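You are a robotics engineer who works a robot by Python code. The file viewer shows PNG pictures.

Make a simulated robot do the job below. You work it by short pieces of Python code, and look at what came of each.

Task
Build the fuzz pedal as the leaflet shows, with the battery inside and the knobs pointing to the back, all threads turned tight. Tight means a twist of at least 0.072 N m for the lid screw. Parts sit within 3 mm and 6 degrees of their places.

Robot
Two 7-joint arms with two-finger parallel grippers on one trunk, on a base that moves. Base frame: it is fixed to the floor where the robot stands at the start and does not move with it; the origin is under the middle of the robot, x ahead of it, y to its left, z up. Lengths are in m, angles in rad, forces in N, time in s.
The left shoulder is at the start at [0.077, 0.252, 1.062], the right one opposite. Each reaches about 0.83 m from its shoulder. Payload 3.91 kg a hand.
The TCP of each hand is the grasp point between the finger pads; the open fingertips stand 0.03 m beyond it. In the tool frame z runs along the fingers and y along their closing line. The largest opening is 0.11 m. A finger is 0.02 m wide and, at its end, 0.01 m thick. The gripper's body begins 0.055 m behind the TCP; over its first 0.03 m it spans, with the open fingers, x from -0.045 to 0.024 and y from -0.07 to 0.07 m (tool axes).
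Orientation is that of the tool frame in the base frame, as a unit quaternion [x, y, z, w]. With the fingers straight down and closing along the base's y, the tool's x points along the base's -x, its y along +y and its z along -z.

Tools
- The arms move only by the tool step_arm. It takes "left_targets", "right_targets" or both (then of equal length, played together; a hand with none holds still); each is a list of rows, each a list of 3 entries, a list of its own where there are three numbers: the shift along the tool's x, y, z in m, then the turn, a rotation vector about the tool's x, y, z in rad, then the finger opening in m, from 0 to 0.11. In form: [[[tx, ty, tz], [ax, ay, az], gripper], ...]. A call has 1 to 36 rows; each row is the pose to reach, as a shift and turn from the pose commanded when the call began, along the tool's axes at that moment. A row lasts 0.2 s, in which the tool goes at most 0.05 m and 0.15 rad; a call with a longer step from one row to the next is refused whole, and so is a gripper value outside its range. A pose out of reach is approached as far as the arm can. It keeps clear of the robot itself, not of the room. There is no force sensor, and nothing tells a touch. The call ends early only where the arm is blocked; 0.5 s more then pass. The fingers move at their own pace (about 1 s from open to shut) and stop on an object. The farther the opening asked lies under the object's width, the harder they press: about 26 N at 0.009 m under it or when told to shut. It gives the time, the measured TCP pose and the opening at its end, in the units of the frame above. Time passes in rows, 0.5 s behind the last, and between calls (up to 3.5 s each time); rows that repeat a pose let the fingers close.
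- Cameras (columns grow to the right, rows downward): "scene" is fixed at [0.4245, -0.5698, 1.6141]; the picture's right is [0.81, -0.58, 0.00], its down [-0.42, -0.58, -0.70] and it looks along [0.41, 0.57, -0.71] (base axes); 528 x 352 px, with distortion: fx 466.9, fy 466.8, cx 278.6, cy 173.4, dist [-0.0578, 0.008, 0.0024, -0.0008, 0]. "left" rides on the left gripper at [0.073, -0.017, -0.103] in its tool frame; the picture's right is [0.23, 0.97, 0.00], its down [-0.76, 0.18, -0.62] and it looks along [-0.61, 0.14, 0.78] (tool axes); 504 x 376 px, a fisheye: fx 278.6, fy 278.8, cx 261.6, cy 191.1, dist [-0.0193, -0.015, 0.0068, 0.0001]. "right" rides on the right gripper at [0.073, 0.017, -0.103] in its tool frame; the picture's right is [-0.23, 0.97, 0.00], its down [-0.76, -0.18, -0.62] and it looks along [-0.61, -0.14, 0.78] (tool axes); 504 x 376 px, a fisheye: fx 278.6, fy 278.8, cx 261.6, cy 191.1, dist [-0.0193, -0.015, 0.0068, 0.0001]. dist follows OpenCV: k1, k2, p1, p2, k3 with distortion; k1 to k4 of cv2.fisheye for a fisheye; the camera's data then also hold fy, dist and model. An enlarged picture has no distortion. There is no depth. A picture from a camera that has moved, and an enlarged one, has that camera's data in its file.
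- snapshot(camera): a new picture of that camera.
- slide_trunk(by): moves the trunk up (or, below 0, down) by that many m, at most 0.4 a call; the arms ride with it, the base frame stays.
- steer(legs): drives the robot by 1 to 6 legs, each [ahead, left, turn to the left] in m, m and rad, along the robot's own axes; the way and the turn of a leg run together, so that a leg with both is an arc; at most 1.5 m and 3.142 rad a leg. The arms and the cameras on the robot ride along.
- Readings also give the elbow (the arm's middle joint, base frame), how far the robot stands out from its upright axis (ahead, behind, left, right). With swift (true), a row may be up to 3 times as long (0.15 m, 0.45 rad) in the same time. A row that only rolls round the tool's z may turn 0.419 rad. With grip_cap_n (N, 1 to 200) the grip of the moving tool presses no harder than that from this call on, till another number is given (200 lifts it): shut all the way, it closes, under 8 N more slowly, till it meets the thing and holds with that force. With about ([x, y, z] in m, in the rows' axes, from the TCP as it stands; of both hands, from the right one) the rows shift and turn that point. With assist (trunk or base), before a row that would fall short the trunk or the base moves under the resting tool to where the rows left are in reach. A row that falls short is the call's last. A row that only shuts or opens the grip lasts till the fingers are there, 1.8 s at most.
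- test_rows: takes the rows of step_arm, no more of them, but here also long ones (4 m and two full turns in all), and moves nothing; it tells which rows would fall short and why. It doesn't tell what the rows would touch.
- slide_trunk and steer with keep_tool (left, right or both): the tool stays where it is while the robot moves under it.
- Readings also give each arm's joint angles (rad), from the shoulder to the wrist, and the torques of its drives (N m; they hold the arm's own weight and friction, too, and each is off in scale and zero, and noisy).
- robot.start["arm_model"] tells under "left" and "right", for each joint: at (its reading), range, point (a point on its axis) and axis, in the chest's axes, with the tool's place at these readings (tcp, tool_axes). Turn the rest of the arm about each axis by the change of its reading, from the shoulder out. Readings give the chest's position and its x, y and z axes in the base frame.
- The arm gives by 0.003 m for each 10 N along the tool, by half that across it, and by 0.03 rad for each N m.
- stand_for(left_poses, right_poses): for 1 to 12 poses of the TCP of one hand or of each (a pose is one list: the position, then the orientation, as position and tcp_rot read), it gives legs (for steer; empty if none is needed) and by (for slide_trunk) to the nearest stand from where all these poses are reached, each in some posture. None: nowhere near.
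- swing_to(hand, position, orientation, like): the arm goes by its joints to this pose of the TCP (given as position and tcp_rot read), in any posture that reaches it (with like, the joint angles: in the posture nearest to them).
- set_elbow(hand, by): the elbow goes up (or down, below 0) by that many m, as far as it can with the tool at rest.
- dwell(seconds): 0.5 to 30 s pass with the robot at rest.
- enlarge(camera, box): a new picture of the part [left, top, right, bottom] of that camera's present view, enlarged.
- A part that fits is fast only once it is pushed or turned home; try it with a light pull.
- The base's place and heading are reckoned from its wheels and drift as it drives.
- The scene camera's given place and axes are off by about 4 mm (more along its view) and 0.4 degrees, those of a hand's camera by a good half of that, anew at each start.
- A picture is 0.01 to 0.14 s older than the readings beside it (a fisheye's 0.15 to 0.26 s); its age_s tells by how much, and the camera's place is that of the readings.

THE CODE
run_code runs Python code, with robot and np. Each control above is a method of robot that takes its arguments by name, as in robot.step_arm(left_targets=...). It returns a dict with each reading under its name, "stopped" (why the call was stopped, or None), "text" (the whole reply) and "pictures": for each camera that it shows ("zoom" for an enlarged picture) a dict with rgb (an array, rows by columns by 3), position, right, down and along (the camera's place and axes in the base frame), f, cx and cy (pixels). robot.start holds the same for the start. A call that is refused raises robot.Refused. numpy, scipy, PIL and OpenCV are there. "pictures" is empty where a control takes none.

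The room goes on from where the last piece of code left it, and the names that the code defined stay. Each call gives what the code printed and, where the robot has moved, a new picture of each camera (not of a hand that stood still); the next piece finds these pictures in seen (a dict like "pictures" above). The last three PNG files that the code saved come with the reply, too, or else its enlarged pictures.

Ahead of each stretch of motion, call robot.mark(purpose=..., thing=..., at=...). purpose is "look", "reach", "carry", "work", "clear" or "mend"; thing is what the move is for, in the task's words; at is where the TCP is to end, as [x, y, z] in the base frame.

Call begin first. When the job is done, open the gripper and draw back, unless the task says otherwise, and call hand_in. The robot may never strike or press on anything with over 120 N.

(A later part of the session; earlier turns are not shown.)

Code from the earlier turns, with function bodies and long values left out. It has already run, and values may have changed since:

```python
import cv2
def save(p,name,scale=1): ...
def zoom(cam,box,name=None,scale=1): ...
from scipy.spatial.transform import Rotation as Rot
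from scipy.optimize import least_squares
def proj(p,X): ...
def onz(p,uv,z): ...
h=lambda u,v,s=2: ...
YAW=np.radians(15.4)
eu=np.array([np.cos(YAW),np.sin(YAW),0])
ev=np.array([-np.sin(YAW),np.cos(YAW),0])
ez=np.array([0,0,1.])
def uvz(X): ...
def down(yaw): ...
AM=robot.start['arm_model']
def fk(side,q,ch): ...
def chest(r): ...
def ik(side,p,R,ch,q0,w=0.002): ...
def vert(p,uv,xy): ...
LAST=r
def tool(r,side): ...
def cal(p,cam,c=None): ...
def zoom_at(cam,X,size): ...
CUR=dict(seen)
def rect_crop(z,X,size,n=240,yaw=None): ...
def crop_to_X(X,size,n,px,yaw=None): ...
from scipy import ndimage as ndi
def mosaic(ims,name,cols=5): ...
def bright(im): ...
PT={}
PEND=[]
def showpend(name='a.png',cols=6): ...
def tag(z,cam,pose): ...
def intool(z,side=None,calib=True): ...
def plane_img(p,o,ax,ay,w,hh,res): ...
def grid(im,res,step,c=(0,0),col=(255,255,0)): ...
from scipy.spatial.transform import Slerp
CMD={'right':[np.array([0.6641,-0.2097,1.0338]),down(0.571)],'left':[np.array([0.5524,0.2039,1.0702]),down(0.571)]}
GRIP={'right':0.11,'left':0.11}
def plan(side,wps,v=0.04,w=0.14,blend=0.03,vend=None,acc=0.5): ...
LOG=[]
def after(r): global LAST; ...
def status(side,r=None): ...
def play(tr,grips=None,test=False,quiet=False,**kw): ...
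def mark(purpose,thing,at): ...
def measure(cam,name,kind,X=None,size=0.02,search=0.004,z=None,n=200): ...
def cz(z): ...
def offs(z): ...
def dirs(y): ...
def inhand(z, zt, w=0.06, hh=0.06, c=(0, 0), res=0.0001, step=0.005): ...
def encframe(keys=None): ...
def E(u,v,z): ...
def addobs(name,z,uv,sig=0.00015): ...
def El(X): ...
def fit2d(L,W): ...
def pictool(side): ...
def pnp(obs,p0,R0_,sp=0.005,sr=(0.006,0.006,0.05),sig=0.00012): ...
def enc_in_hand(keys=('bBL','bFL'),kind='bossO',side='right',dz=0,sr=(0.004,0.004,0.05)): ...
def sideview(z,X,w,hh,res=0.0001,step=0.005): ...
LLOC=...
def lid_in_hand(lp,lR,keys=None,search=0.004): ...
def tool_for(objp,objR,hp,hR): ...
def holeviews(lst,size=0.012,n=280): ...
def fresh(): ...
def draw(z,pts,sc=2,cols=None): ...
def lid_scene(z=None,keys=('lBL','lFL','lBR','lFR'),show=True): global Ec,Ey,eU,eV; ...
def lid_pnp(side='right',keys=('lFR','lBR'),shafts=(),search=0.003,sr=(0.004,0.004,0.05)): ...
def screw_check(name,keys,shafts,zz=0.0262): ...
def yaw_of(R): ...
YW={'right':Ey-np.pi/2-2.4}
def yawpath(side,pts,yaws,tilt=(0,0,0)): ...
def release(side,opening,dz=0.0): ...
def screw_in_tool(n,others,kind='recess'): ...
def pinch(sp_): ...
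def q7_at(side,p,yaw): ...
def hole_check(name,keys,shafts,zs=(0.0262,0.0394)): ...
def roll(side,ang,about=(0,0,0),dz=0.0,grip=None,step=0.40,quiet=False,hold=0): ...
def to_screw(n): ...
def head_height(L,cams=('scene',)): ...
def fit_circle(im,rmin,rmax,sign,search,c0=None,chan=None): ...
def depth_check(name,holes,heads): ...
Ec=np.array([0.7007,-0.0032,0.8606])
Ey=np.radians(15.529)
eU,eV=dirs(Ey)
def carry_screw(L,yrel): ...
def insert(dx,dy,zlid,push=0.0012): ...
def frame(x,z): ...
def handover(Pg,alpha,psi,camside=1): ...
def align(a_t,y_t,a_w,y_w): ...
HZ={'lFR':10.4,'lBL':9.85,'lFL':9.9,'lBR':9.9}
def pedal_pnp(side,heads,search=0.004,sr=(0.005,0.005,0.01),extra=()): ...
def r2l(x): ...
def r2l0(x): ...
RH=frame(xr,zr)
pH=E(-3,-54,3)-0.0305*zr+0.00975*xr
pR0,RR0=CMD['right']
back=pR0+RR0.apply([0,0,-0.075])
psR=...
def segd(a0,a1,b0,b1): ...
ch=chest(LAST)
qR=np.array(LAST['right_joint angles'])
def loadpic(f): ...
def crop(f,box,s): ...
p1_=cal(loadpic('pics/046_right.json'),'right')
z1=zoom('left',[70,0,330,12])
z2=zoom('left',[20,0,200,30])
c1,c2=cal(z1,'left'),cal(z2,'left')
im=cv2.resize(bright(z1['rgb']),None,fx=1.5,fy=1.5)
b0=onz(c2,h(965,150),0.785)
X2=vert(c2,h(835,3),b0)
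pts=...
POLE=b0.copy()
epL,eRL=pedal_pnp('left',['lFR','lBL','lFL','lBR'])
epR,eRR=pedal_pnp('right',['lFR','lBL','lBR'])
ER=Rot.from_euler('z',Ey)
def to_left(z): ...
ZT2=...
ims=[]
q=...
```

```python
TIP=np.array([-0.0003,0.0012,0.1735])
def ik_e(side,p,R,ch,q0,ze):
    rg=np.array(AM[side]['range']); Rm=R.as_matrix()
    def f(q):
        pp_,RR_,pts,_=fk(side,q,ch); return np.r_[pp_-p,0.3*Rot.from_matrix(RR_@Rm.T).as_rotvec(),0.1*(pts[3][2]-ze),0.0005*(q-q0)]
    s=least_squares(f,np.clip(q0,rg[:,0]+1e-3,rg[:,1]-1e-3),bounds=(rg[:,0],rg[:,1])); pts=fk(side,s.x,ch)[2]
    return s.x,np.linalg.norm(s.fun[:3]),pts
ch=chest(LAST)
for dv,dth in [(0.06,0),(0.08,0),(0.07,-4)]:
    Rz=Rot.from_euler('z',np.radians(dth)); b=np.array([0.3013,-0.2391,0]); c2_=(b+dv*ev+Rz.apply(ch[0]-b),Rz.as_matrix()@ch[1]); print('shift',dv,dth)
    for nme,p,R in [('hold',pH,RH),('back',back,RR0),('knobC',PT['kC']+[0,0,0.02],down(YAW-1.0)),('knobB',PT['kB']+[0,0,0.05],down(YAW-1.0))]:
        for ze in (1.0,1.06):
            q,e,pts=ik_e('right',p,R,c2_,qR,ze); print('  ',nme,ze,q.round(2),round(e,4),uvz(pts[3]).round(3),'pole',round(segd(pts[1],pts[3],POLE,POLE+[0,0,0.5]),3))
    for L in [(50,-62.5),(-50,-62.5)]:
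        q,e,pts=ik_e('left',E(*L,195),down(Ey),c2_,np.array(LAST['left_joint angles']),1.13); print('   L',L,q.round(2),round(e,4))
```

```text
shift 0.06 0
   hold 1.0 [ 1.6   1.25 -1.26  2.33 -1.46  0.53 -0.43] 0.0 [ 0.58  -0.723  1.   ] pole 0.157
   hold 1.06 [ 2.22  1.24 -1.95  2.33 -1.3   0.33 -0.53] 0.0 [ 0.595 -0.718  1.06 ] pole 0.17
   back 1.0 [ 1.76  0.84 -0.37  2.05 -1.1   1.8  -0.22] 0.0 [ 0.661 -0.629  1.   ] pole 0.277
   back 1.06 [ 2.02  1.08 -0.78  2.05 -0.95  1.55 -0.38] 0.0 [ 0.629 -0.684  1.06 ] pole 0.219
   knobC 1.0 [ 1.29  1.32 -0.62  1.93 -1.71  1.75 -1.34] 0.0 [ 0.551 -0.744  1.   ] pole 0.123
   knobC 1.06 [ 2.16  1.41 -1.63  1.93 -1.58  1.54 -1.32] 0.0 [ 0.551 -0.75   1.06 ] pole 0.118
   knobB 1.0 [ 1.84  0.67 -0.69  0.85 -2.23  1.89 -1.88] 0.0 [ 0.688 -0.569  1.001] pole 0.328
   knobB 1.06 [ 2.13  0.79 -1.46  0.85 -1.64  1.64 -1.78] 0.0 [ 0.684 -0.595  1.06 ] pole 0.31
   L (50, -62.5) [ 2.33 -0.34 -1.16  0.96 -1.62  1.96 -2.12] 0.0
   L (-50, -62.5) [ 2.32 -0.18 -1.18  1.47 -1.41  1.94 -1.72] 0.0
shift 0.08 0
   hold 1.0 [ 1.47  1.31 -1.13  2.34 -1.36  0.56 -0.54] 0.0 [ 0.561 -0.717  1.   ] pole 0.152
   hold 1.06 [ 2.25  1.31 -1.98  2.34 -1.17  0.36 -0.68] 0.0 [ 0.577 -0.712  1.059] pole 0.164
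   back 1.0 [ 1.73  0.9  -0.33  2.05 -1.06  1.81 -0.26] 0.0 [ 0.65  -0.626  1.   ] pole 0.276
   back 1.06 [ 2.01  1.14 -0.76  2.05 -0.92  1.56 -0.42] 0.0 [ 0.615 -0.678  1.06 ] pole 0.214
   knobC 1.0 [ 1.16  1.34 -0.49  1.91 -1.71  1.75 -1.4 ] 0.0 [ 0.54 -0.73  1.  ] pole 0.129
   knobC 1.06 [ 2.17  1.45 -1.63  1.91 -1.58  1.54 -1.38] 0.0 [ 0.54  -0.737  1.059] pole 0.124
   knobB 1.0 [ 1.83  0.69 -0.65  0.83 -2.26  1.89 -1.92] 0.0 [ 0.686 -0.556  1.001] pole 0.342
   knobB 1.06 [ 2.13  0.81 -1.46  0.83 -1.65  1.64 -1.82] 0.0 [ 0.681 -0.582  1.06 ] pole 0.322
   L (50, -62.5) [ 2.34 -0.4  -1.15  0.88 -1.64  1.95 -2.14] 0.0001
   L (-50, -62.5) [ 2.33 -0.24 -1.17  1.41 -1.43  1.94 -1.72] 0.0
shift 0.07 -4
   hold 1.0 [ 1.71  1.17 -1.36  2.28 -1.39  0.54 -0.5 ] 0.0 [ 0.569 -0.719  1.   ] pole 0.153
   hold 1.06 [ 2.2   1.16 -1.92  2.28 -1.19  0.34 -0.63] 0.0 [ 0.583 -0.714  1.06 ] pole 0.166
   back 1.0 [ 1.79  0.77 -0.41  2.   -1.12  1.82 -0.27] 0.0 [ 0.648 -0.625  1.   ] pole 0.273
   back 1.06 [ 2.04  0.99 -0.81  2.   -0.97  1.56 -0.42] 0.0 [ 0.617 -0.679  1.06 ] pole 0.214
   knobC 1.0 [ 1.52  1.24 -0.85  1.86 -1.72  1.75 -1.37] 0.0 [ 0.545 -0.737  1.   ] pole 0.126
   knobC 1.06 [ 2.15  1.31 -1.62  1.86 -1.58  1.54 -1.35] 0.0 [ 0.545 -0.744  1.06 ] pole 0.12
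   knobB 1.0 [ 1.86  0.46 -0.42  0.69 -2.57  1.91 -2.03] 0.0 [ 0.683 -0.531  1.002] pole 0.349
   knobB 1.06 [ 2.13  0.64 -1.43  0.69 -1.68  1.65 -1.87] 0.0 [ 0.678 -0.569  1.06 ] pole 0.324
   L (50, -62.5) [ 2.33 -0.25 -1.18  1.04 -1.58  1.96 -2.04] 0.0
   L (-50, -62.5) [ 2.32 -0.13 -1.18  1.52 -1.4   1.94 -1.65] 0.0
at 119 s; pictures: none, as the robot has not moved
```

```python
def resync(side):
    tp,tR=pictool(side); p,R=tool(LAST,side); CMD[side]=[(tp+p)/2,Rot.concatenate([tR,R]).mean()]
resync('left'); resync('right'); GRIP['right']=0.022
def recess_angle(cam,n,X=None,z=None):
    X=E(*(LLOC[n]*1000+[0,0,HZ[n]])) if X is None else X
    o=measure(cam,n,'recess',X=X,size=0.016,search=0.003,z=z); PEND.pop()
    z=z or zoom_at(cam,o['X'],0.011); N=240; im=rect_crop(z,o['X'],0.008,N,Ey); g=cv2.GaussianBlur(im.astype(float),(0,0),1.5); k=N/0.008
    th=np.radians(np.arange(0,360,1.0)); sc_=np.zeros(90)
    for rr in (0.0021,0.0023,0.00245):
        pr=np.stack([ndi.map_coordinates(g[...,c],[N/2-rr*k*np.cos(th),N/2-rr*k*np.sin(th)],order=1) for c in range(3)],1)
        e=np.sqrt(np.linalg.norm(np.roll(pr,-2,0)-np.roll(pr,2,0),axis=1)); hw=int(round(np.degrees(np.arcsin(0.00065/rr))))
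        sc_+=(np.roll(e,hw)+np.roll(e,-hw)).reshape(4,90).sum(0)
    a=int(ndi.gaussian_filter1d(sc_,1.5,mode='wrap').argmax()); im=bright(im)
    for j in range(4):
        t=np.radians(a+90*j); cv2.line(im,(int(N/2-0.0024*k*np.sin(t)),int(N/2-0.0024*k*np.cos(t))),(int(N/2-0.0036*k*np.sin(t)),int(N/2-0.0036*k*np.cos(t))),(255,0,255),1,cv2.LINE_AA)
    cv2.putText(im,'%s %s %d'%(cam[0],n,a),(2,12),0,0.45,(255,255,255)); return a,im,o
res=[recess_angle(c,n) for c in ['left','right'] for n in ['lFR','lBL','lFL','lBR']]; mosaic([r_[1] for r_ in res],'a.png',4)
t=np.radians(62); fu,fv=dirs(Ey+np.radians(25)); zr=np.sin(t)*fv-np.cos(t)*ez; xr=np.cos(t)*fv+np.sin(t)*ez; RH=frame(xr,zr)
pH=E(-19,-63,3)-0.0305*zr+0.00975*xr
pR0,RR0=CMD['right']; sl=Slerp([0,1],Rot.concatenate([RR0,RH]))
psR=plan('right',[(0.705*eu-0.335*ev+0.99*ez,sl(0.55)),(pH+[0,0,0.035]-0.015*fv,RH),(pH+[0,0,0.03],RH)],v=0.02,blend=0.02)
for ze in (1.0,1.06):
    q=qR.copy(); out=[]
    for p,R in psR+[(pH,RH)]:
        q,e,pts=ik_e('right',p,R,ch,q,ze); out.append(round(segd(pts[1],pts[3],POLE,POLE+[0,0,0.5]),3))
    print(ze,out,q.round(2),uvz(pts[3]),uvz(pts[5]))
```

```text
1.0 [np.float64(0.209), np.float64(0.197), np.float64(0.185), np.float64(0.177), np.float64(0.172), np.float64(0.171), np.float64(0.174), np.float64(0.178), np.float64(0.184), np.float64(0.19), np.float64(0.195), np.float64(0.197), np.float64(0.198)] [ 1.83  0.99 -1.47  2.05 -0.89  0.76 -1.08] [ 0.6427 -0.7173  1.    ] [ 0.7365 -0.4243  0.9757]
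1.06 [np.float64(0.175), np.float64(0.169), np.float64(0.162), np.float64(0.159), np.float64(0.159), np.float64(0.163), np.float64(0.169), np.float64(0.177), np.float64(0.186), np.float64(0.194), np.float64(0.201), np.float64(0.203), np.float64(0.209)] [ 2.19  0.97 -1.9   2.05 -0.58  0.61 -1.33] [ 0.6544 -0.7096  1.0599] [ 0.7365 -0.4243  0.9757]
at 119 s; pictures: a.png
```

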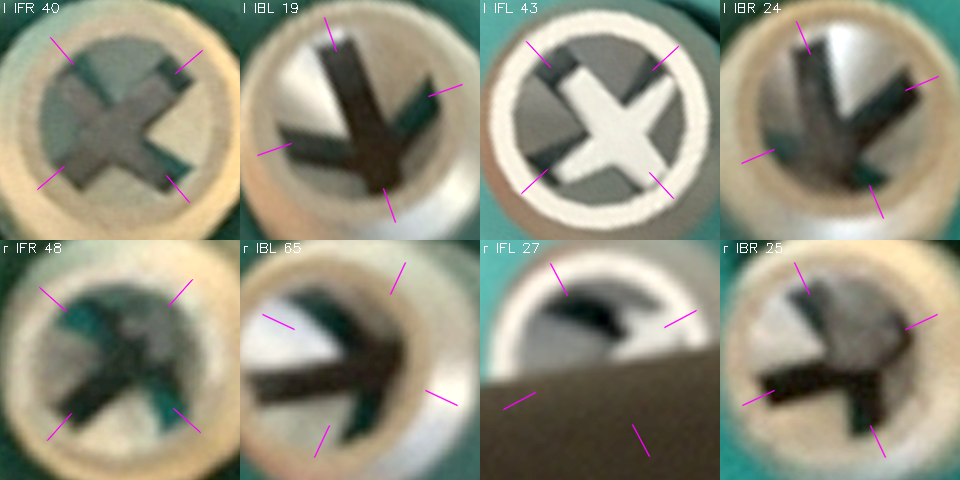

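```python
REC={'lFR':np.radians(42),'lBL':np.radians(19),'lFL':np.radians(42),'lBR':np.radians(24)}
Rmid=Rot.from_euler('z',np.radians(5))*sl(0.7)
psR=plan('right',[(0.735*eu-0.315*ev+1.035*ez,sl(0.5)),(0.72*eu-0.305*ev+0.96*ez,Rmid),(pH+[0,0,0.04]+0.015*eu,RH),(pH+[0,0,0.03],RH)],v=0.02,blend=0.015)
pL0,RL0=CMD['left']; yL0=Ey+np.radians(15); tL=E(-50,-62.5,10.4+16)+[0,0,0.1735]
psL=plan('left',[((pL0+tL)/2+[0,0,0.012],Slerp([0,1],Rot.concatenate([RL0,down(yL0)]))(0.6)),(tL,down(yL0))],v=0.03,w=0.14,blend=0.015)
psR=[tuple(CMD['right'])]*2+psR
for ze in (1.0,1.06):
    q=qR.copy(); out=[]
    for p,R in psR:
        q,e,pts=ik_e('right',p,R,ch,q,ze); out.append(float(round(segd(pts[1],pts[3],POLE,POLE+[0,0,0.5]),3)))
    print(ze,out)
for i in range(max(len(psR),len(psL))):
    pr_,Rr=psR[min(i,len(psR)-1)]; pl_,Rl=psL[min(i,len(psL)-1)]
    cam=pr_+Rr.apply([0.075,0.017,-0.105]); c=Rl.inv().apply(cam-pl_); dbody=np.linalg.norm(np.maximum(0,np.array([max(-0.045-c[0],c[0]-0.095),abs(c[1])-0.07,max(c[2]+0.055,-0.25-c[2])])))
    print(i,round(segd(pl_,pl_+Rl.apply(TIP),pr_+Rr.apply([0,0,-0.06]),pr_+Rr.apply([0,0,0.03])),3),round(dbody,3),round(segd(pl_+Rl.apply([0,0,-0.06]),pl_+Rl.apply(TIP),cam,cam),3),end=' | ')
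r=play({'right':psR,'left':psL},test=True)
```

```text
1.0 [0.214, 0.214, 0.212, 0.211, 0.211, 0.212, 0.21, 0.206, 0.203, 0.202, 0.2, 0.2, 0.201, 0.2, 0.198, 0.197]
1.06 [0.178, 0.178, 0.179, 0.181, 0.185, 0.191, 0.194, 0.193, 0.194, 0.196, 0.198, 0.2, 0.203, 0.204, 0.203, 0.203]
0 0.061 0.13 0.192 | 1 0.067 0.121 0.189 | 2 0.073 0.108 0.181 | 3 0.079 0.095 0.173 | 4 0.09 0.087 0.17 | 5 0.102 0.087 0.172 | 6 0.105 0.087 0.17 | 7 0.102 0.083 0.165 | 8 0.097 0.081 0.162 | 9 0.091 0.083 0.159 | 10 0.078 0.081 0.149 | 11 0.064 0.078 0.135 | 12 0.05 0.079 0.122 | 13 0.04 0.082 0.112 | 14 0.032 0.085 0.106 | 15 0.029 0.086 0.104 | 16 rows; every row is in reach
at 119 s; pictures: scene
```

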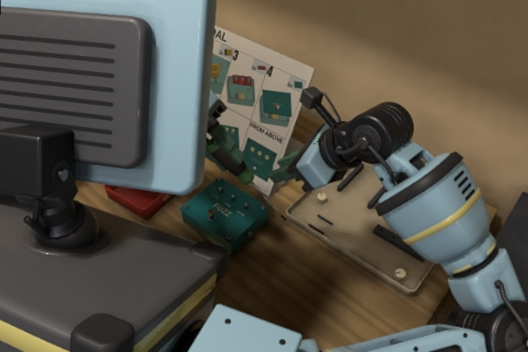

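```python
mark('carry','screwdriver',tL)
r=play({'right':psR+[psR[-1]]*2,'left':psL},{'right':0.003}); YW['left']=yL0
print(LAST['text'][LAST['text'].find('left joints'):][:160])
```

```text
STOPPED: stopped in row 14 (right hand): the arm was blocked; the commanded pose is now the measured one
time_s: 122.8
left_position: [0.6701, -0.0762, 1.0623]
left_tcp_rot: [-0.266, 0.964, -0.001, 0.003]
left_grip_width: 0.029
left_joint angles: [2.555, 0.052, -1.435, 1.6, -1.148, 1.702, -1.569]
left_joint torques: [12.43, 2.63, 10.44, -1.1, 0.0, -0.08, 0.22]
left_elbow: [0.4943, 0.1698, 1.1996]
right_position: [0.7512, -0.0917, 0.9467]
right_tcp_rot: [0.36, 0.789, 0.212, -0.45]
right_grip_width: 0.0029
right_joint angles: [1.634, 0.934, -0.986, 1.972, -1.028, 1.093, -0.883]
right_joint torques: [14.79, 3.17, 6.99, 1.13, 0.62, -0.72, 0.04]
right_elbow: [0.8036, -0.5122, 0.9674]
left joints allow
right t 122.8 pos [ 0.7512 -0.0917  0.9467] err mm [37.4 -5.7 30.2] rot mrad [-24. -34.   1.] grip 0.0029 q [1.634, 0.934, -0.986, 1.972, -1.028, 1.093, -0.883] elbow [ 0.639 -0.707  0.967] tq [14.79, 3.17, 6.99, 1.13, 0.62, -0.72, 0.04] chestz 1.0701
left t 122.8 pos [ 0.6701 -0.0762  1.0623] err mm [0.8 0.6 1.8] rot mrad [-0. -6.  6.] grip 0.029 q [2.555, 0.052, -1.435, 1.6, -1.148, 1.702, -1.569] elbow [0.522 0.032 1.2  ] tq [12.43, 2.63, 10.44, -1.1, 0.0, -0.08, 0.22] chestz 1.0701
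left joints allow a turn about the tool's z of: [1.396, -4.712]
right joints allow a turn about the tool's z of: [4.887, -2.269]
trunk travel left (down, up): [
at 123 s; pictures: scene, right, left
```

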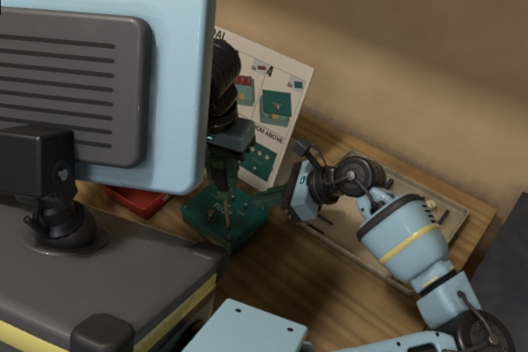

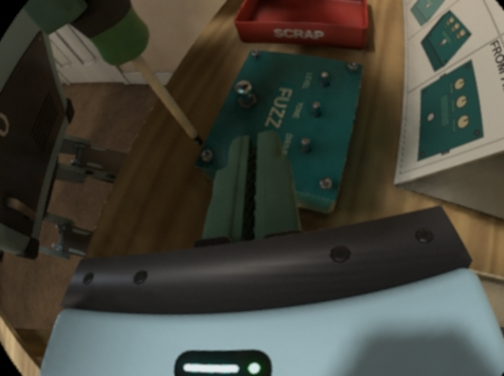

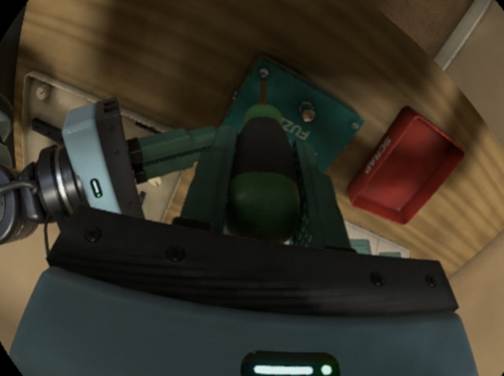

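```python
fresh(); ch=chest(LAST); qR=np.array(LAST['right_joint angles']); pts,axs=fk('right',qR,ch)[2:]
a4=axs[3]*np.sign(axs[3][2]); print('elbow axis',uvz(a4),'lower disc',uvz(pts[3]-0.07*a4),'lowest',pts[3][2]-0.07*a4[2]-0.045*np.sqrt(1-a4[2]**2),'pole',segd(pts[1],pts[3],POLE,POLE+[0,0,0.5]))
print(proj(CUR['left'],pts[3]),proj(CUR['scene'],pts[3]))
save(bright(zoom('left',[0,60,40,260])['rgb']),'a.png',1.6); save(bright(zoom('scene',[400,240,528,352])['rgb']),'b.png',1.5)
```

```text
elbow axis [ 0.1095 -0.3098  0.9445] lower disc [ 0.6333 -0.6855  0.9028] lowest 0.8880190448941305 pole 0.20434506490328902
[-69.2959   9.5438] [473.5634 357.2956]
at 123 s; pictures: a.png, b.png
```

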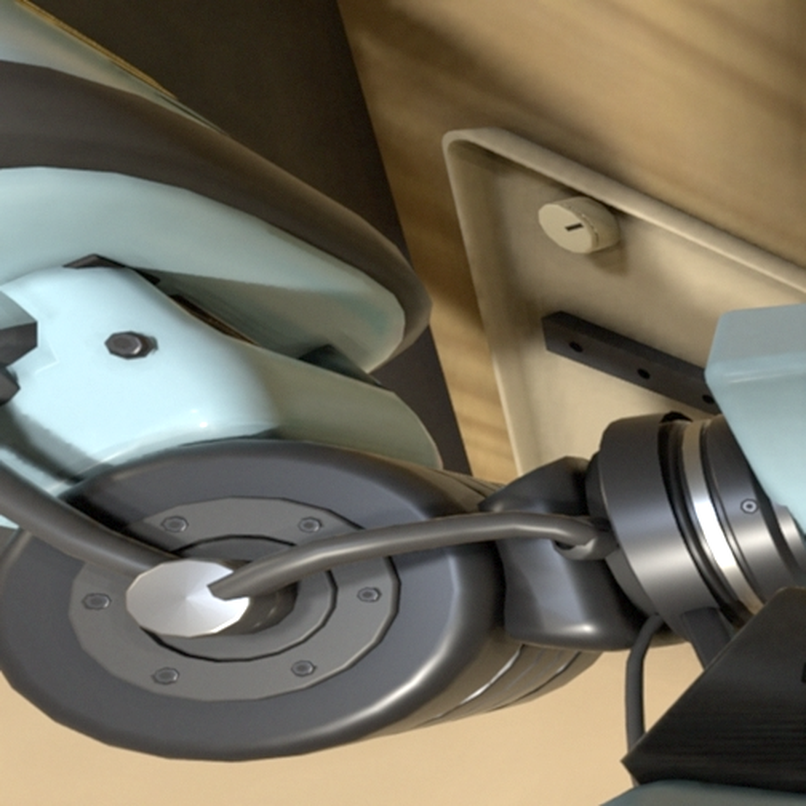

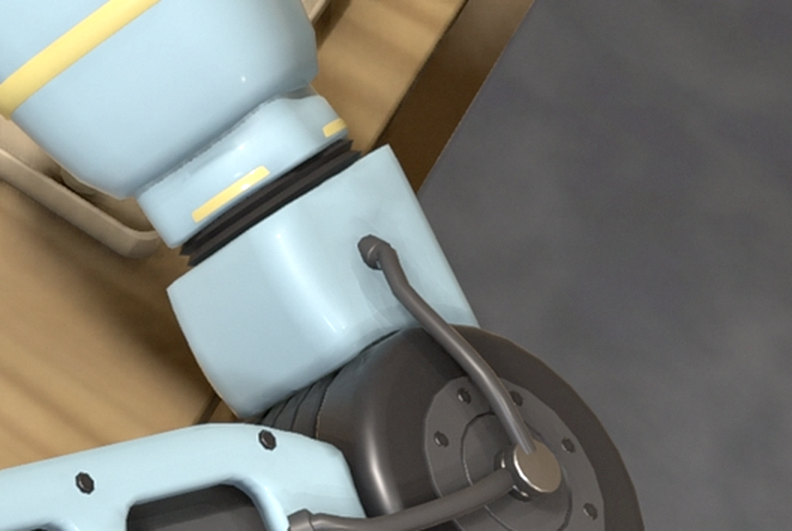

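```python
mark('mend','right elbow off the cabinet',LAST['right_position'])
r=robot.set_elbow(hand='right',by=0.09); after(r); print(r['stopped']); fresh(); resync('right'); resync('left'); status('right'); status('left')
ch=chest(LAST); qR=np.array(LAST['right_joint angles']); pts,axs=fk('right',qR,ch)[2:]
def elbow_info(q,ch):
    pts,axs=fk('right',np.array(q),ch)[2:]; a4=axs[3]*np.sign(axs[3][2]); return 'elbow %s lowest %.3f pole %.3f'%(uvz(pts[3]).round(3),pts[3][2]-0.07*a4[2]-0.045*np.sqrt(1-a4[2]**2),segd(pts[1],pts[3],POLE,POLE+[0,0,0.5]))
print(elbow_info(qR,ch)); print(El(CMD['right'][0]),El(pH))
```

```text
None
right t 124.2 pos [ 0.7513 -0.0919  0.9466] err mm [ 0.   1.3 -0.3] rot mrad [-1.  0.  1.] grip 0.0029 q [2.086, 1.014, -1.566, 1.97, -0.737, 0.869, -1.105] elbow [ 0.644 -0.721  1.049] tq [15.04, -0.23, 7.46, -0.18, 0.55, -0.55, 0.17] chestz 1.0713
left t 124.2 pos [ 0.6702 -0.0763  1.062 ] err mm [ 0.3 -0.1  0.1] rot mrad [-0. -1.  1.] grip 0.029 q [2.552, 0.052, -1.436, 1.602, -1.15, 1.7, -1.569] elbow [0.52  0.032 1.201] tq [12.31, 3.67, 10.53, -1.04, 0.03, -0.06, 0.27] chestz 1.0713
elbow [ 0.646 -0.72   1.051] lowest 0.979 pole 0.197
[  24.6356 -100.2407   86.264 ] [ -9.5534 -83.2583  25.9276]
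at 124 s; pictures: scene
```

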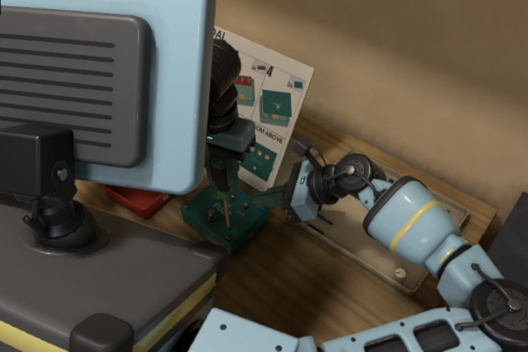

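```python
epR,eRR=pedal_pnp('right',['lFR','lBL','lBR','lFL']); PEND.clear()
tp,tR=pictool('right'); Rtrue=ER*eRR.inv(); ptrue=Ec-Rtrue.apply(epR); DpR=ptrue-CMD['right'][0]; DRR=Rtrue*CMD['right'][1].inv(); print(DpR*1000,DRR.as_rotvec()*1000)
psR=plan('right',[(pH-DpR+[0,0,0.028],DRR.inv()*RH)],v=0.012)
ang=-(Ey+REC['lFR']+np.pi-YW['left']); n=10; fr=np.cumsum([0.5]+[1]*(n-2)+[0.5])/(n-1)
pL0,RL0=CMD['left']; psL=[(pL0,RL0*Rot.from_rotvec([0,0,ang*f])) for f in fr]; print(ang,ang/(n-1),len(psR))
mark('reach','lid screw',E(-50,-62.5,10.4-3)+[0,0,0.1735])
r=play({'right':psR,'left':psL+[psL[-1]]*3}); YW['left']-=ang
print(elbow_info(LAST['right_joint angles'],chest(LAST)))
```

```text
pnp res mm [0.08 0.04 0.08 0.04] dx [-0.4 -1.  -1.2 -1.3  0.5  4.1] sd [0.1 0.1 0.2 1.6 2.  1.6]
[ 0.0034  0.3634 -0.0416] [ 2.1371 -2.9689  2.4192]
-3.612831551628262 -0.4014257279586958 7
right t 126.9 pos [ 0.7139 -0.0849  0.9139] err mm [ 0.1  1.4 -0.7] rot mrad [ 0. -1.  1.] grip 0.0029 q [2.033, 1.002, -1.625, 2.065, -0.766, 0.717, -1.112] elbow [ 0.647 -0.715  1.038] tq [14.74, 0.47, 7.26, 0.22, 0.6, -0.69, 0.05] chestz 1.0707
left t 126.9 pos [ 0.6695 -0.0764  1.0614] err mm [-0.4 -0.2 -0.5] rot mrad [ 0.  1. -2.] grip 0.029 q [2.808, 0.049, -1.714, 1.6, -0.904, 1.468, 1.901] elbow [0.482 0.02  1.264] tq [11.65, 4.78, 8.87, -3.11, -0.01, -0.06, 0.24] chestz 1.0707
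elbow [ 0.65  -0.718  1.037] lowest 0.961 pole 0.201
at 127 s; pictures: scene, right, left, 604_zoom.png, 605_zoom.png, 606_zoom.png
```

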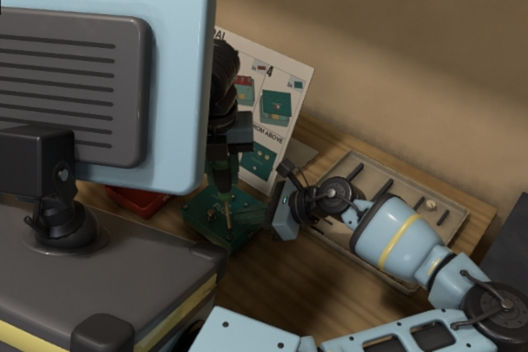

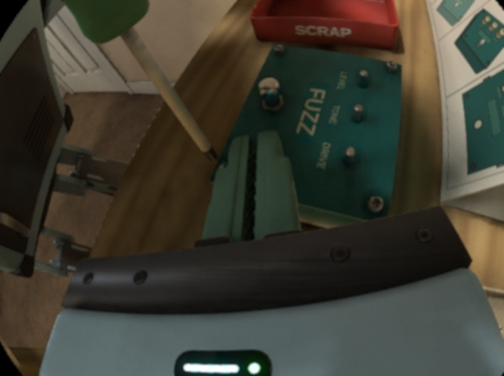

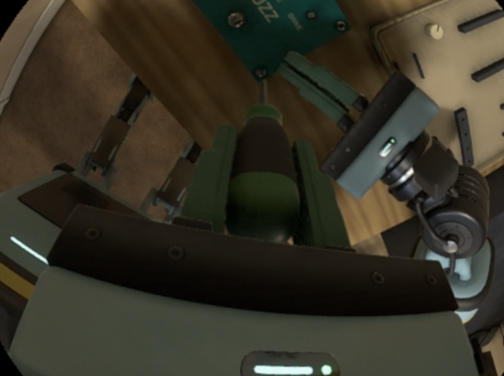

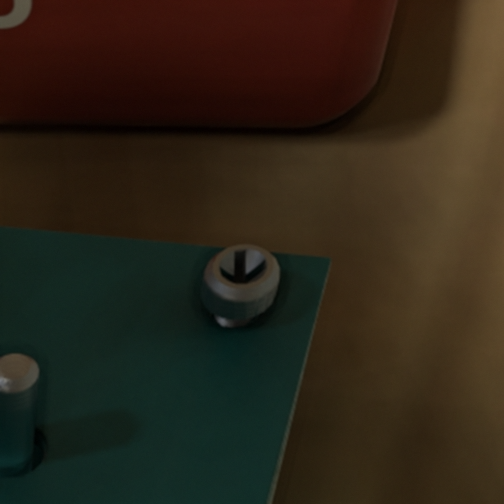

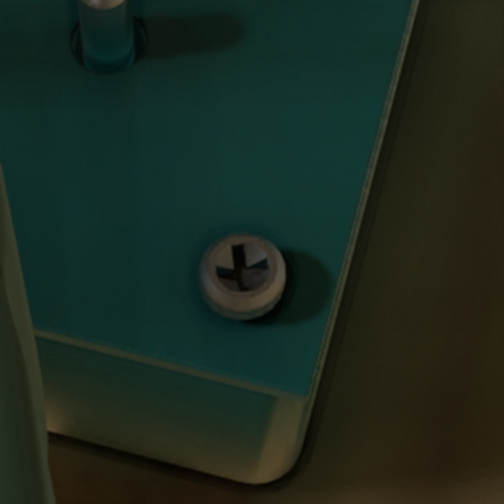

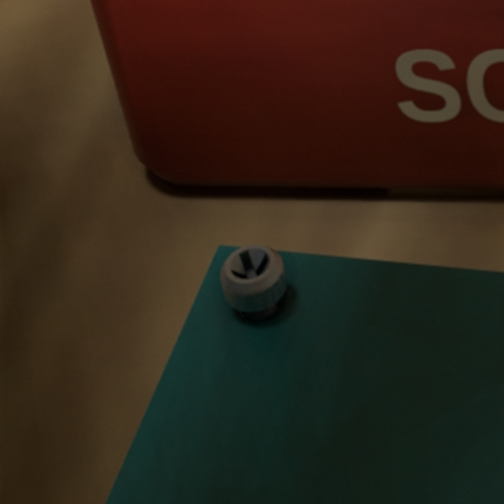

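```python
fresh()
epL,eRL=pedal_pnp('left',['lFR','lBR'],sr=(0.004,0.004,0.01)); epR,eRR=pedal_pnp('right',['lBL','lBR','lFL']); showpend('b.png'); PEND.clear()
def headL(n): return epL+eRL.apply(LLOC[n]+[0,0,HZ[n]/1000])
print('screw - tip in left tool',(headL('lFR')-TIP)*1000,'tilt',(eRL.apply([0,0,-1])*1000).round(1))
print('right tip corner over lid',eRR.inv().apply(np.array([-0.00975,0,0.0305])-epR)*1000)
def tipviews(n,cams=('left','right','scene'),size=0.016,name='a.png'):
    """side views about the screw's axis; labels: mm across, mm above the lid"""
    ims=[]; Xs=LLOC[n]+[0,0,0.003]
    for c in cams:
        z=zoom_at(c,E(*(Xs*1000+[0,0,9])),0.026)
        if z is None: continue
        if c=='scene': q=dict(cal(z,c)); R=ER.inv(); t=-R.apply(Ec)
        else: q=dict(intool(z)); e_p,e_R=(epL,eRL) if c=='left' else (epR,eRR); R=e_R.inv(); t=-R.apply(e_p)
        q['position']=R.apply(q['position'])+t
        for k in ['right','down','along']: q[k]=R.apply(q[k])
        d=Xs-q['position']; el=np.arctan2(-d[2],np.linalg.norm(d[:2])); d[2]=0; d/=np.linalg.norm(d); rt=np.cross(d,ez); print(c,'right(u,v)=',rt[:2].round(2),'elev',np.degrees(el).round())
        if c=='left': im=grid(bright(plane_img(q,LLOC[n]+[0,0,HZ[n]/1000],rt,-d,size,0.028,0.00005)),0.00005,0.002)
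        else: im=grid(bright(plane_img(q,Xs+[0,0,0.011],rt,-ez,size,0.028,0.00005)),0.00005,0.002,(0,-0.011))
        ims.append(im)
    save(np.hstack(ims),name)
tipviews('lFR',('left','scene'))
```

```text
pnp res mm [0.02 0.02] dx [ 3.2 -1.5 -0.8 -0.5  0.   6.9] sd [0.1 0.1 0.5 4.  4.  1.9]
pnp res mm [0.02 0.02 0.02] dx [ 1.5  0.5  0.5 -2.3  1.5  1.8] sd [0.3 0.2 0.4 1.6 3.9 2.3]
screw - tip in left tool [ 2.2121 -3.0873 15.7512] tilt [  -4.4   -1.8 1000. ]
right tip corner over lid [-18.5242 -63.0952  30.    ]
left right(u,v)= [-0.83  0.57] elev 76.0
scene right(u,v)= [ 0.75 -0.66] elev 53.0
at 127 s; pictures: b.png, a.png
```

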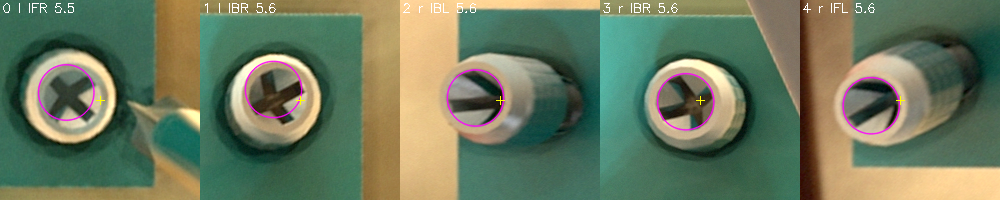

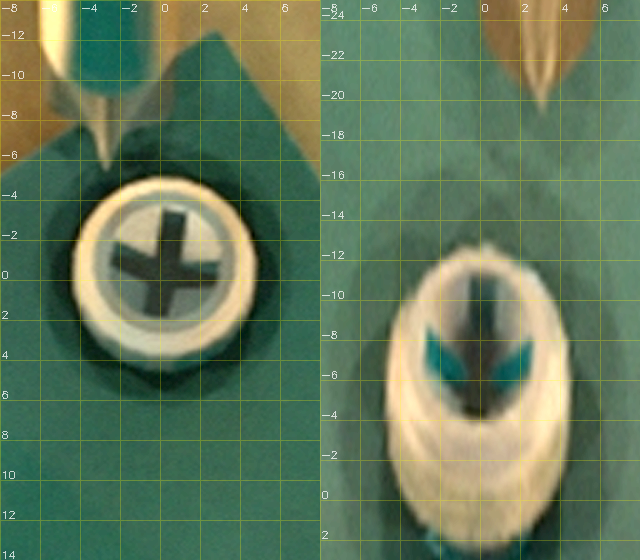

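```python
pR0,RR0=CMD['right']; pL0,RL0=CMD['left']
psR=plan('right',[(pR0-[0,0,0.027+0.0012],RR0)],v=0.008)
psL=plan('left',[(pL0-0.0013*eU+0.0033*eV-[0,0,0.0125],RL0)],v=0.005)
mark('reach','pedal, to steady it',psR[-1][0])
r=play({'right':psR+[psR[-1]]*3,'left':psL}); print(elbow_info(LAST['right_joint angles'],chest(LAST)))
def measure_head(cam,n,search=0.003,size=0.02,N=200):
    X=E(*(LLOC[n]*1000+[0,0,HZ[n]])); z=zoom_at(cam,X,size)
    if z is None: return None
    im=rect_crop(z,X,size,N); k=N/size; g=im.astype(float).mean(2); gy=ndi.gaussian_filter(g,1.3,order=(1,0)); gx=ndi.gaussian_filter(g,1.3,order=(0,1))
    q=cal(z,cam); d=q['position']-X; sl_=np.array([-(d@ev),-(d@eu)])/d[2]   # crop shift per unit depth
    th=np.linspace(0,2*np.pi,60,endpoint=False); cs,sn=np.cos(th),np.sin(th)
    def score(cx,cy):
        s=0
        for rr,dep,w in [(0.00272,0,1.0),(0.00365,0,0.7),(0.0045,0.0013,0.8)]:
            x=cx[...,None]+(rr*cs+dep*sl_[0])*k; y=cy[...,None]+(rr*sn+dep*sl_[1])*k
            s=s+w*np.sqrt(np.abs(ndi.map_coordinates(gx,[y,x],order=1)*cs+ndi.map_coordinates(gy,[y,x],order=1)*sn)).mean(-1)
        return s
    a=np.arange(-search*k,search*k+.1,1.0); cx,cy=np.meshgrid(N/2+a,N/2+a); s=score(cx,cy); i=np.unravel_index(s.argmax(),s.shape)
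    a=np.arange(-1,1.1,0.25); cx,cy=np.meshgrid(cx[i]+a,cy[i]+a); s=score(cx,cy); i=np.unravel_index(s.argmax(),s.shape); c=np.array([cx[i],cy[i]])
    Xm=crop_to_X(X,size,N,c); im=bright(im); cv2.circle(im,(int(c[0]*16),int(c[1]*16)),int(0.00272*k*16),(255,0,255),1,cv2.LINE_AA,4); cv2.putText(im,cam[0]+' '+n,(2,12),0,0.42,(255,255,255))
    o=dict(name=n,z={kk:v for kk,v in z.items() if kk!='rgb'},uv=proj(q,Xm),X=Xm,im=im); PEND.append(o); return o
def pedal_pnp(side,heads,search=0.004,sr=(0.004,0.004,0.01),extra=()):
    tp,tR=pictool(side); ob=[]
    for n in heads:
        o=measure_head(side,n,search)
        if o: ob.append((LLOC[n]+[0,0,HZ[n]/1000],o['z'],o['uv']))
    return pnp(ob+list(extra),tR.inv().apply(E(0,0,0)-tp),tR.inv()*Rot.from_euler('z',Ey),sr=sr,sp=0.002)
fresh(); epL,eRL=pedal_pnp('left',['lFR','lBR']); epR,eRR=pedal_pnp('right',['lFR','lBL','lBR','lFL']); showpend('b.png'); PEND.clear()
print('screw - tip (u,v,z)',eRL.inv().apply(headL('lFR')-TIP)*1000); print('right tip corner over lid',eRR.inv().apply(np.array([-0.00975,0,0.0305])-epR)*1000)
tipviews('lFR')
```

```text
right t 129.0 pos [ 0.7154 -0.0869  0.8876] err mm [ 1.6 -0.6  1.2] rot mrad [4. 0. 1.] grip 0.0029 q [1.974, 0.995, -1.635, 2.047, -0.78, 0.695, -1.168] elbow [ 0.648 -0.718  1.022] tq [13.7, 0.78, 6.54, 0.56, 0.28, -0.34, 0.11] chestz 1.0702
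left t 129.0 pos [ 0.6677 -0.0737  1.0499] err mm [-0.  -0.3  0.5] rot mrad [ 0.  1. -4.] grip 0.029 q [2.69, 0.073, -1.613, 1.637, -1.025, 1.538, 1.976] elbow [0.5   0.038 1.233] tq [12.05, 4.51, 9.73, -2.31, 0.0, -0.04, 0.24] chestz 1.0702
elbow [ 0.649 -0.716  1.024] lowest 0.946 pole 0.202
pnp res mm [0.01 0.01] dx [ 1.9 -0.9 -0.6 -0.3  0.   3.5] sd [0.1 0.1 0.5 4.  4.  1.9]
pnp res mm [0.03 0.08 0.03 0.07] dx [ 1.2  0.6 -0.2 -3.5 -2.2  1.4] sd [0.1 0.1 0.2 1.5 1.6 1.5]
screw - tip (u,v,z) [ 0.3292 -0.9638 -3.3707]
right tip corner over lid [-18.3693 -63.3738   2.875 ]
left right(u,v)= [-0.85  0.53] elev 75.0
right right(u,v)= [0.62 0.79] elev 52.0
scene right(u,v)= [ 0.75 -0.66] elev 53.0
at 129 s; pictures: scene, right, left, b.png, a.png
```

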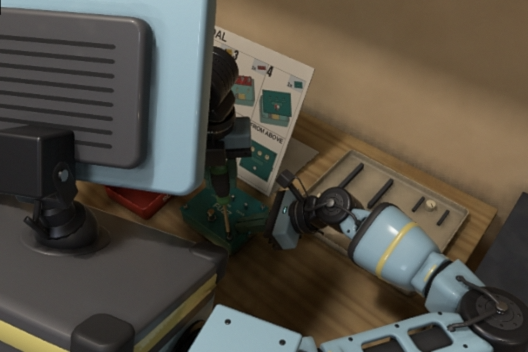

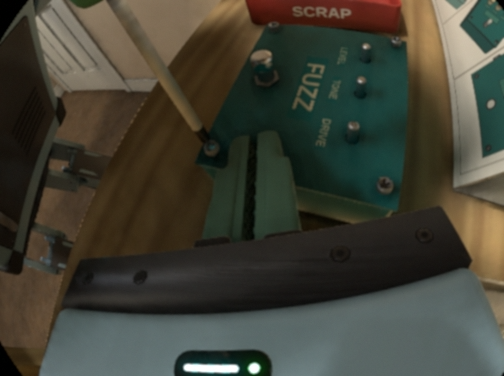

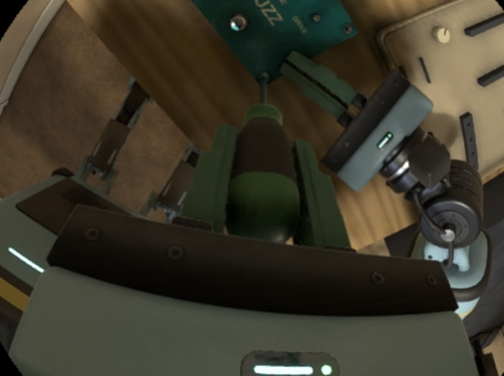

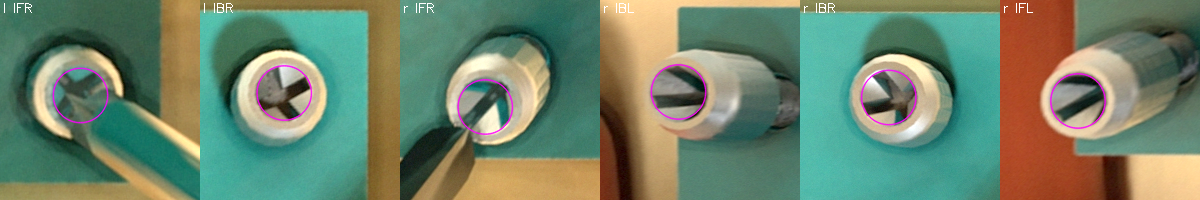

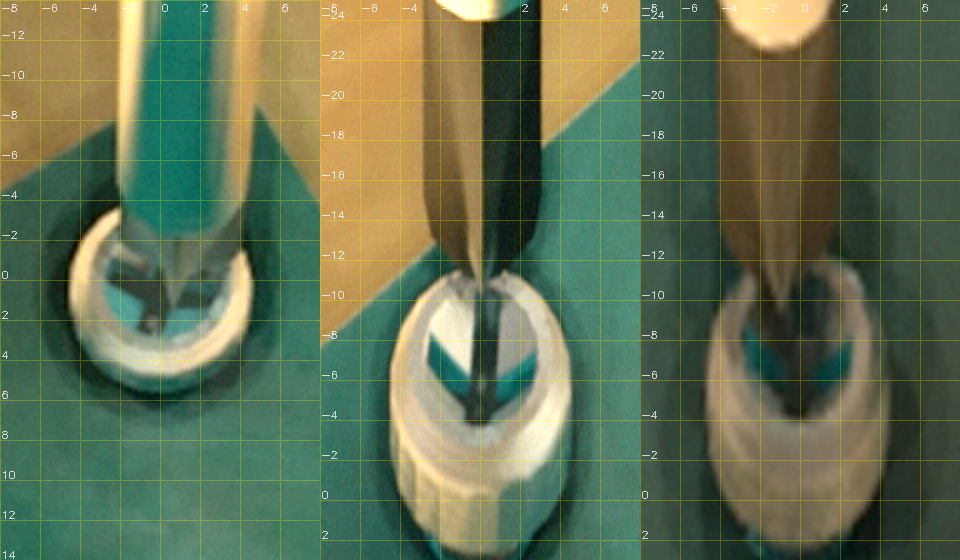

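```python
pL0,RL0=CMD['left']; p1=pL0+0.0007*eU-0.00075*eV
ds=[0.0005,0.003,0.0055,0.0075,0.0085,0.0085,0.0085]
r=play({'left':[(p1-[0,0,d],RL0) for d in ds]})
fresh(); epR,eRR=pedal_pnp('right',['lBL','lBR','lFL']); PEND.clear()
tipviews('lFR',('right','scene'))
```

```text
left t 130.5 pos [ 0.6674 -0.0735  1.0426] err mm [-1.2  0.4  1.7] rot mrad [ 0.  1. -2.] grip 0.029 q [2.681, 0.072, -1.62, 1.642, -1.033, 1.525, 1.979] elbow [0.502 0.032 1.231] tq [11.16, 2.7, 8.09, -1.51, -0.05, -0.08, 0.27] chestz 1.0703
pnp res mm [0.09 0.06 0.05] dx [ 1.2  0.6 -0.1 -3.2 -1.8  1. ] sd [0.2 0.1 0.4 1.5 3.1 2.2]
right right(u,v)= [0.62 0.79] elev 52.0
scene right(u,v)= [ 0.75 -0.66] elev 53.0
at 131 s; pictures: scene, left, a.png
```

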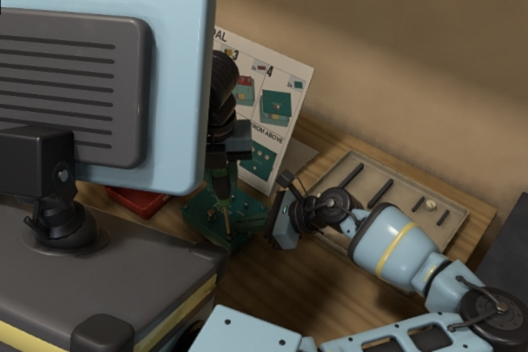

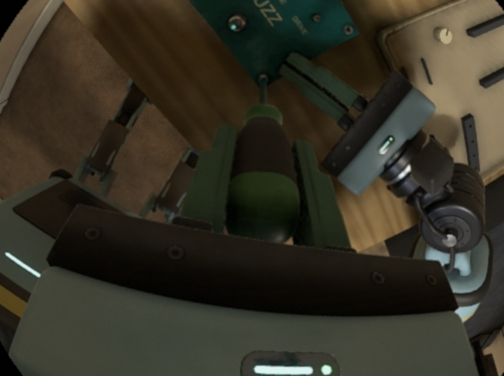

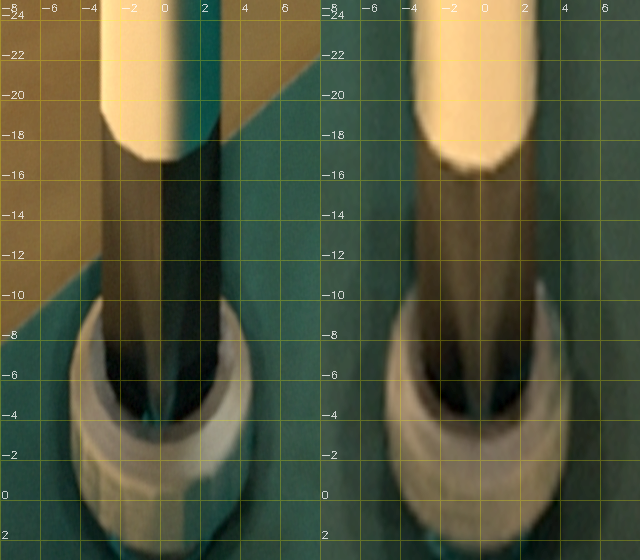

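```python
mark('work','lid screw',CMD['left'][0])
print(robot.snapshot(camera='scene').keys())
r=roll('left',1.5*np.pi,about=TIP,dz=0.0011,hold=2)
fresh(); epR,eRR=pedal_pnp('right',['lBL','lBR','lFL']); PEND.clear()
tipviews('lFR',('right','scene'))
```

```text
dict_keys(['stopped', 'text', 'taken', 'pictures'])
left t 133.6 pos [ 0.6675 -0.0761  1.0426] err mm [-1.1 -0.5  2.8] rot mrad [-1.  2. -3.] grip 0.029 q [2.419, 0.044, -1.337, 1.644, -1.267, 1.784, -2.611] elbow [0.533 0.035 1.155] tq [10.68, 0.5, 7.41, 0.49, -0.21, -0.26, 0.19] chestz 1.0695
pnp res mm [0.09 0.05 0.06] dx [ 0.9  0.7 -1.  -2.7 -1.8  0.8] sd [0.2 0.1 0.4 1.5 3.1 2.2]
right right(u,v)= [0.62 0.79] elev 53.0
scene right(u,v)= [ 0.75 -0.66] elev 53.0
at 134 s; pictures: scene, left, a.png
```

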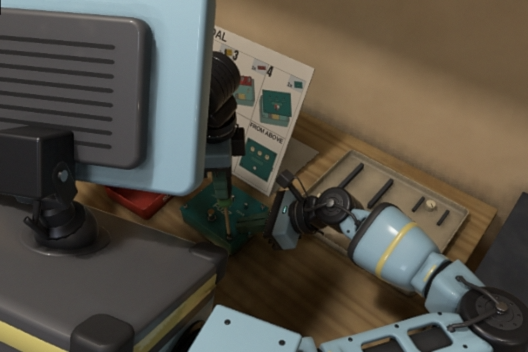

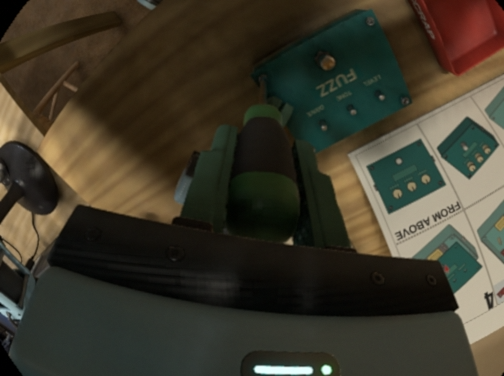

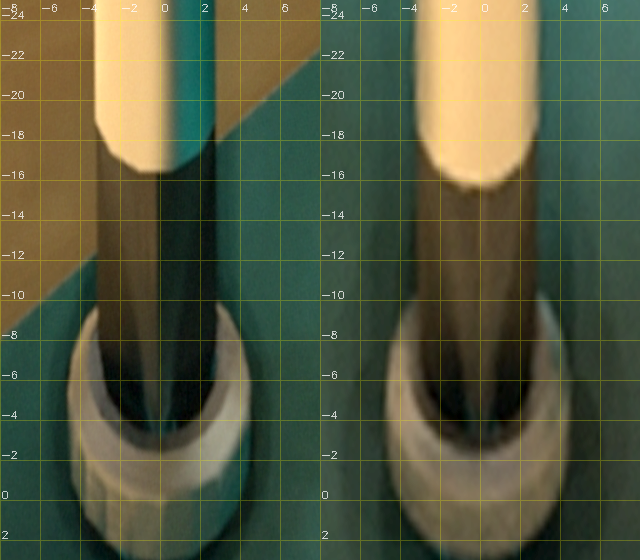

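```python
TURN={'lFR':2.4+1.5*np.pi,'lBL':5.6,'lFL':5.55,'lBR':5.55}
PITCH=0.0008; PLAY=0.05
def seq(side,za,about,**kw):
    """za: list of (dz, roll) from the present commanded pose, about a point on the tool"""
    rows=[[[0.,0.,float(d)],[0.,0.,float(a)],float(GRIP[side])] for d,a in za]
    r=robot.step_arm(**{side+'_targets':rows},about=[float(x) for x in about],**kw)
    d,a=za[-1]; p,R=CMD[side]; A=np.array(about); R2=R*Rot.from_rotvec([0,0,a]); CMD[side]=[p+R.apply(A+[0,0,d])-R2.apply(A),R2]; YW[side]-=a
    after(r); status(side); TQ.append((r['time_s'],round(a,2),r[side+'_joint torques'][6])); return r
TQ=[]
def ramp(a0,a1,d0,d1,step=0.41):
    n=max(1,int(np.ceil(abs(a1-a0)/step))); w_=np.ones(n+1) if n>2 else np.ones(n)
    if n>2: w_[0]=w_[-1]=0.5
    return [(d0+(d1-d0)*f,a0+(a1-a0)*f) for f in np.cumsum(w_)/w_.sum()]
LIFT=0.009
def rewind_rows(back=1.5*np.pi):
    b=-(back+PLAY)
    return [(-0.004,-0.02),(-LIFT,-0.03)]+ramp(-0.03,b,-LIFT,-LIFT)+[(-LIFT,b),(-0.0055,b),(-0.0025,b),(0,b)]
za=rewind_rows(); r=seq('left',za+[za[-1]]*2,TIP)
fresh(); epR,eRR=pedal_pnp('right',['lBL','lBR','lFL']); PEND.clear()
tipviews('lFR',('right','scene'))
```

```text
left t 137.9 pos [ 0.6679 -0.0734  1.0427] err mm [-0.7  0.5  2.9] rot mrad [ 3.  1. -2.] grip 0.029 q [2.684, 0.068, -1.63, 1.644, -1.03, 1.517, 2.03] elbow [0.502 0.035 1.231] tq [10.15, 2.57, 6.92, -1.11, -0.03, -0.13, 0.24] chestz 1.0714
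pnp res mm [0.1  0.06 0.06] dx [ 0.9  0.7 -0.9 -2.7 -2.   0.7] sd [0.2 0.1 0.4 1.5 3.1 2.2]
right right(u,v)= [0.62 0.79] elev 53.0
scene right(u,v)= [ 0.75 -0.66] elev 53.0
at 138 s; pictures: scene, left, a.png
```

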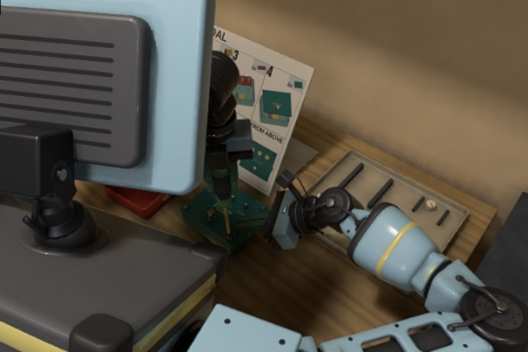

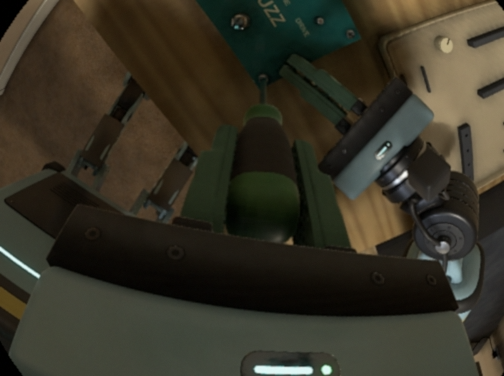

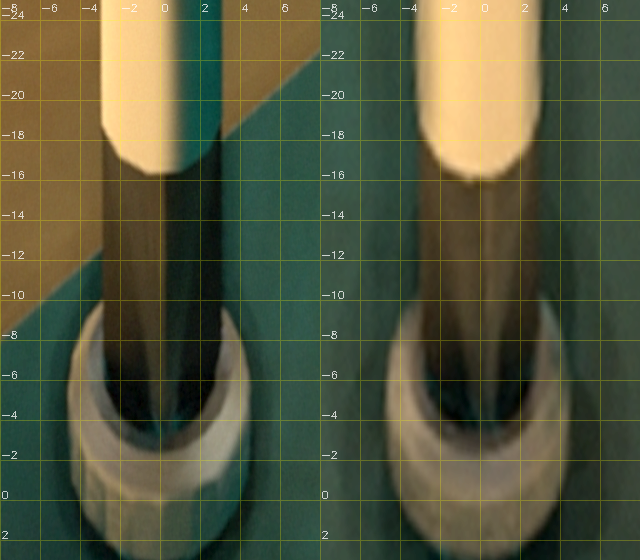

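```python
S=1.5*np.pi
def cat(a,b): d0,a0=a[-1] if a else (0,0); return a+[(d0+d,a0+x) for d,x in b]
def turn_rows(ang): return ramp(0,ang+PLAY,0,ang/(2*np.pi)*PITCH)
r=seq('left',cat(turn_rows(S),rewind_rows()),TIP)
if not r['stopped']:
    za=turn_rows(S); r=seq('left',za+[za[-1]]*2,TIP); TURN['lFR']+=2*S
fresh(); epR,eRR=pedal_pnp('right',['lBL','lBR','lFL']); PEND.clear()
tipviews('lFR',('right','scene'))
z1=zoom_at('right',E(-50,-62.5,6),0.02); z2=zoom_at('scene',E(-50,-62.5,6),0.022); save(np.hstack([bright(z1['rgb']),cv2.resize(bright(z2['rgb']),(752,504))]),'b.png')
```

```text
left t 144.8 pos [ 0.6679 -0.0748  1.0419] err mm [-0.7 -0.9  2.7] rot mrad [ 2. -2. -2.] grip 0.029 q [2.681, 0.07, -1.62, 1.648, -1.038, 1.522, 2.037] elbow [0.498 0.031 1.23 ] tq [10.49, 3.47, 7.9, -1.31, 0.01, 0.0, 0.23] chestz 1.07
left t 147.8 pos [ 0.6679 -0.076   1.0417] err mm [-0.7 -0.4  3.1] rot mrad [-3.  9.  3.] grip 0.029 q [2.416, 0.042, -1.339, 1.639, -1.267, 1.785, -2.611] elbow [0.535 0.033 1.155] tq [11.42, 0.83, 8.31, 0.06, -0.2, -0.29, 0.23] chestz 1.0698
pnp res mm [0.1  0.06 0.06] dx [ 0.9  0.8 -1.  -2.7 -2.1  0.6] sd [0.2 0.1 0.4 1.5 3.1 2.2]
right right(u,v)= [0.62 0.79] elev 53.0
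scene right(u,v)= [ 0.75 -0.66] elev 53.0
at 148 s; pictures: scene, left, a.png, b.png
```

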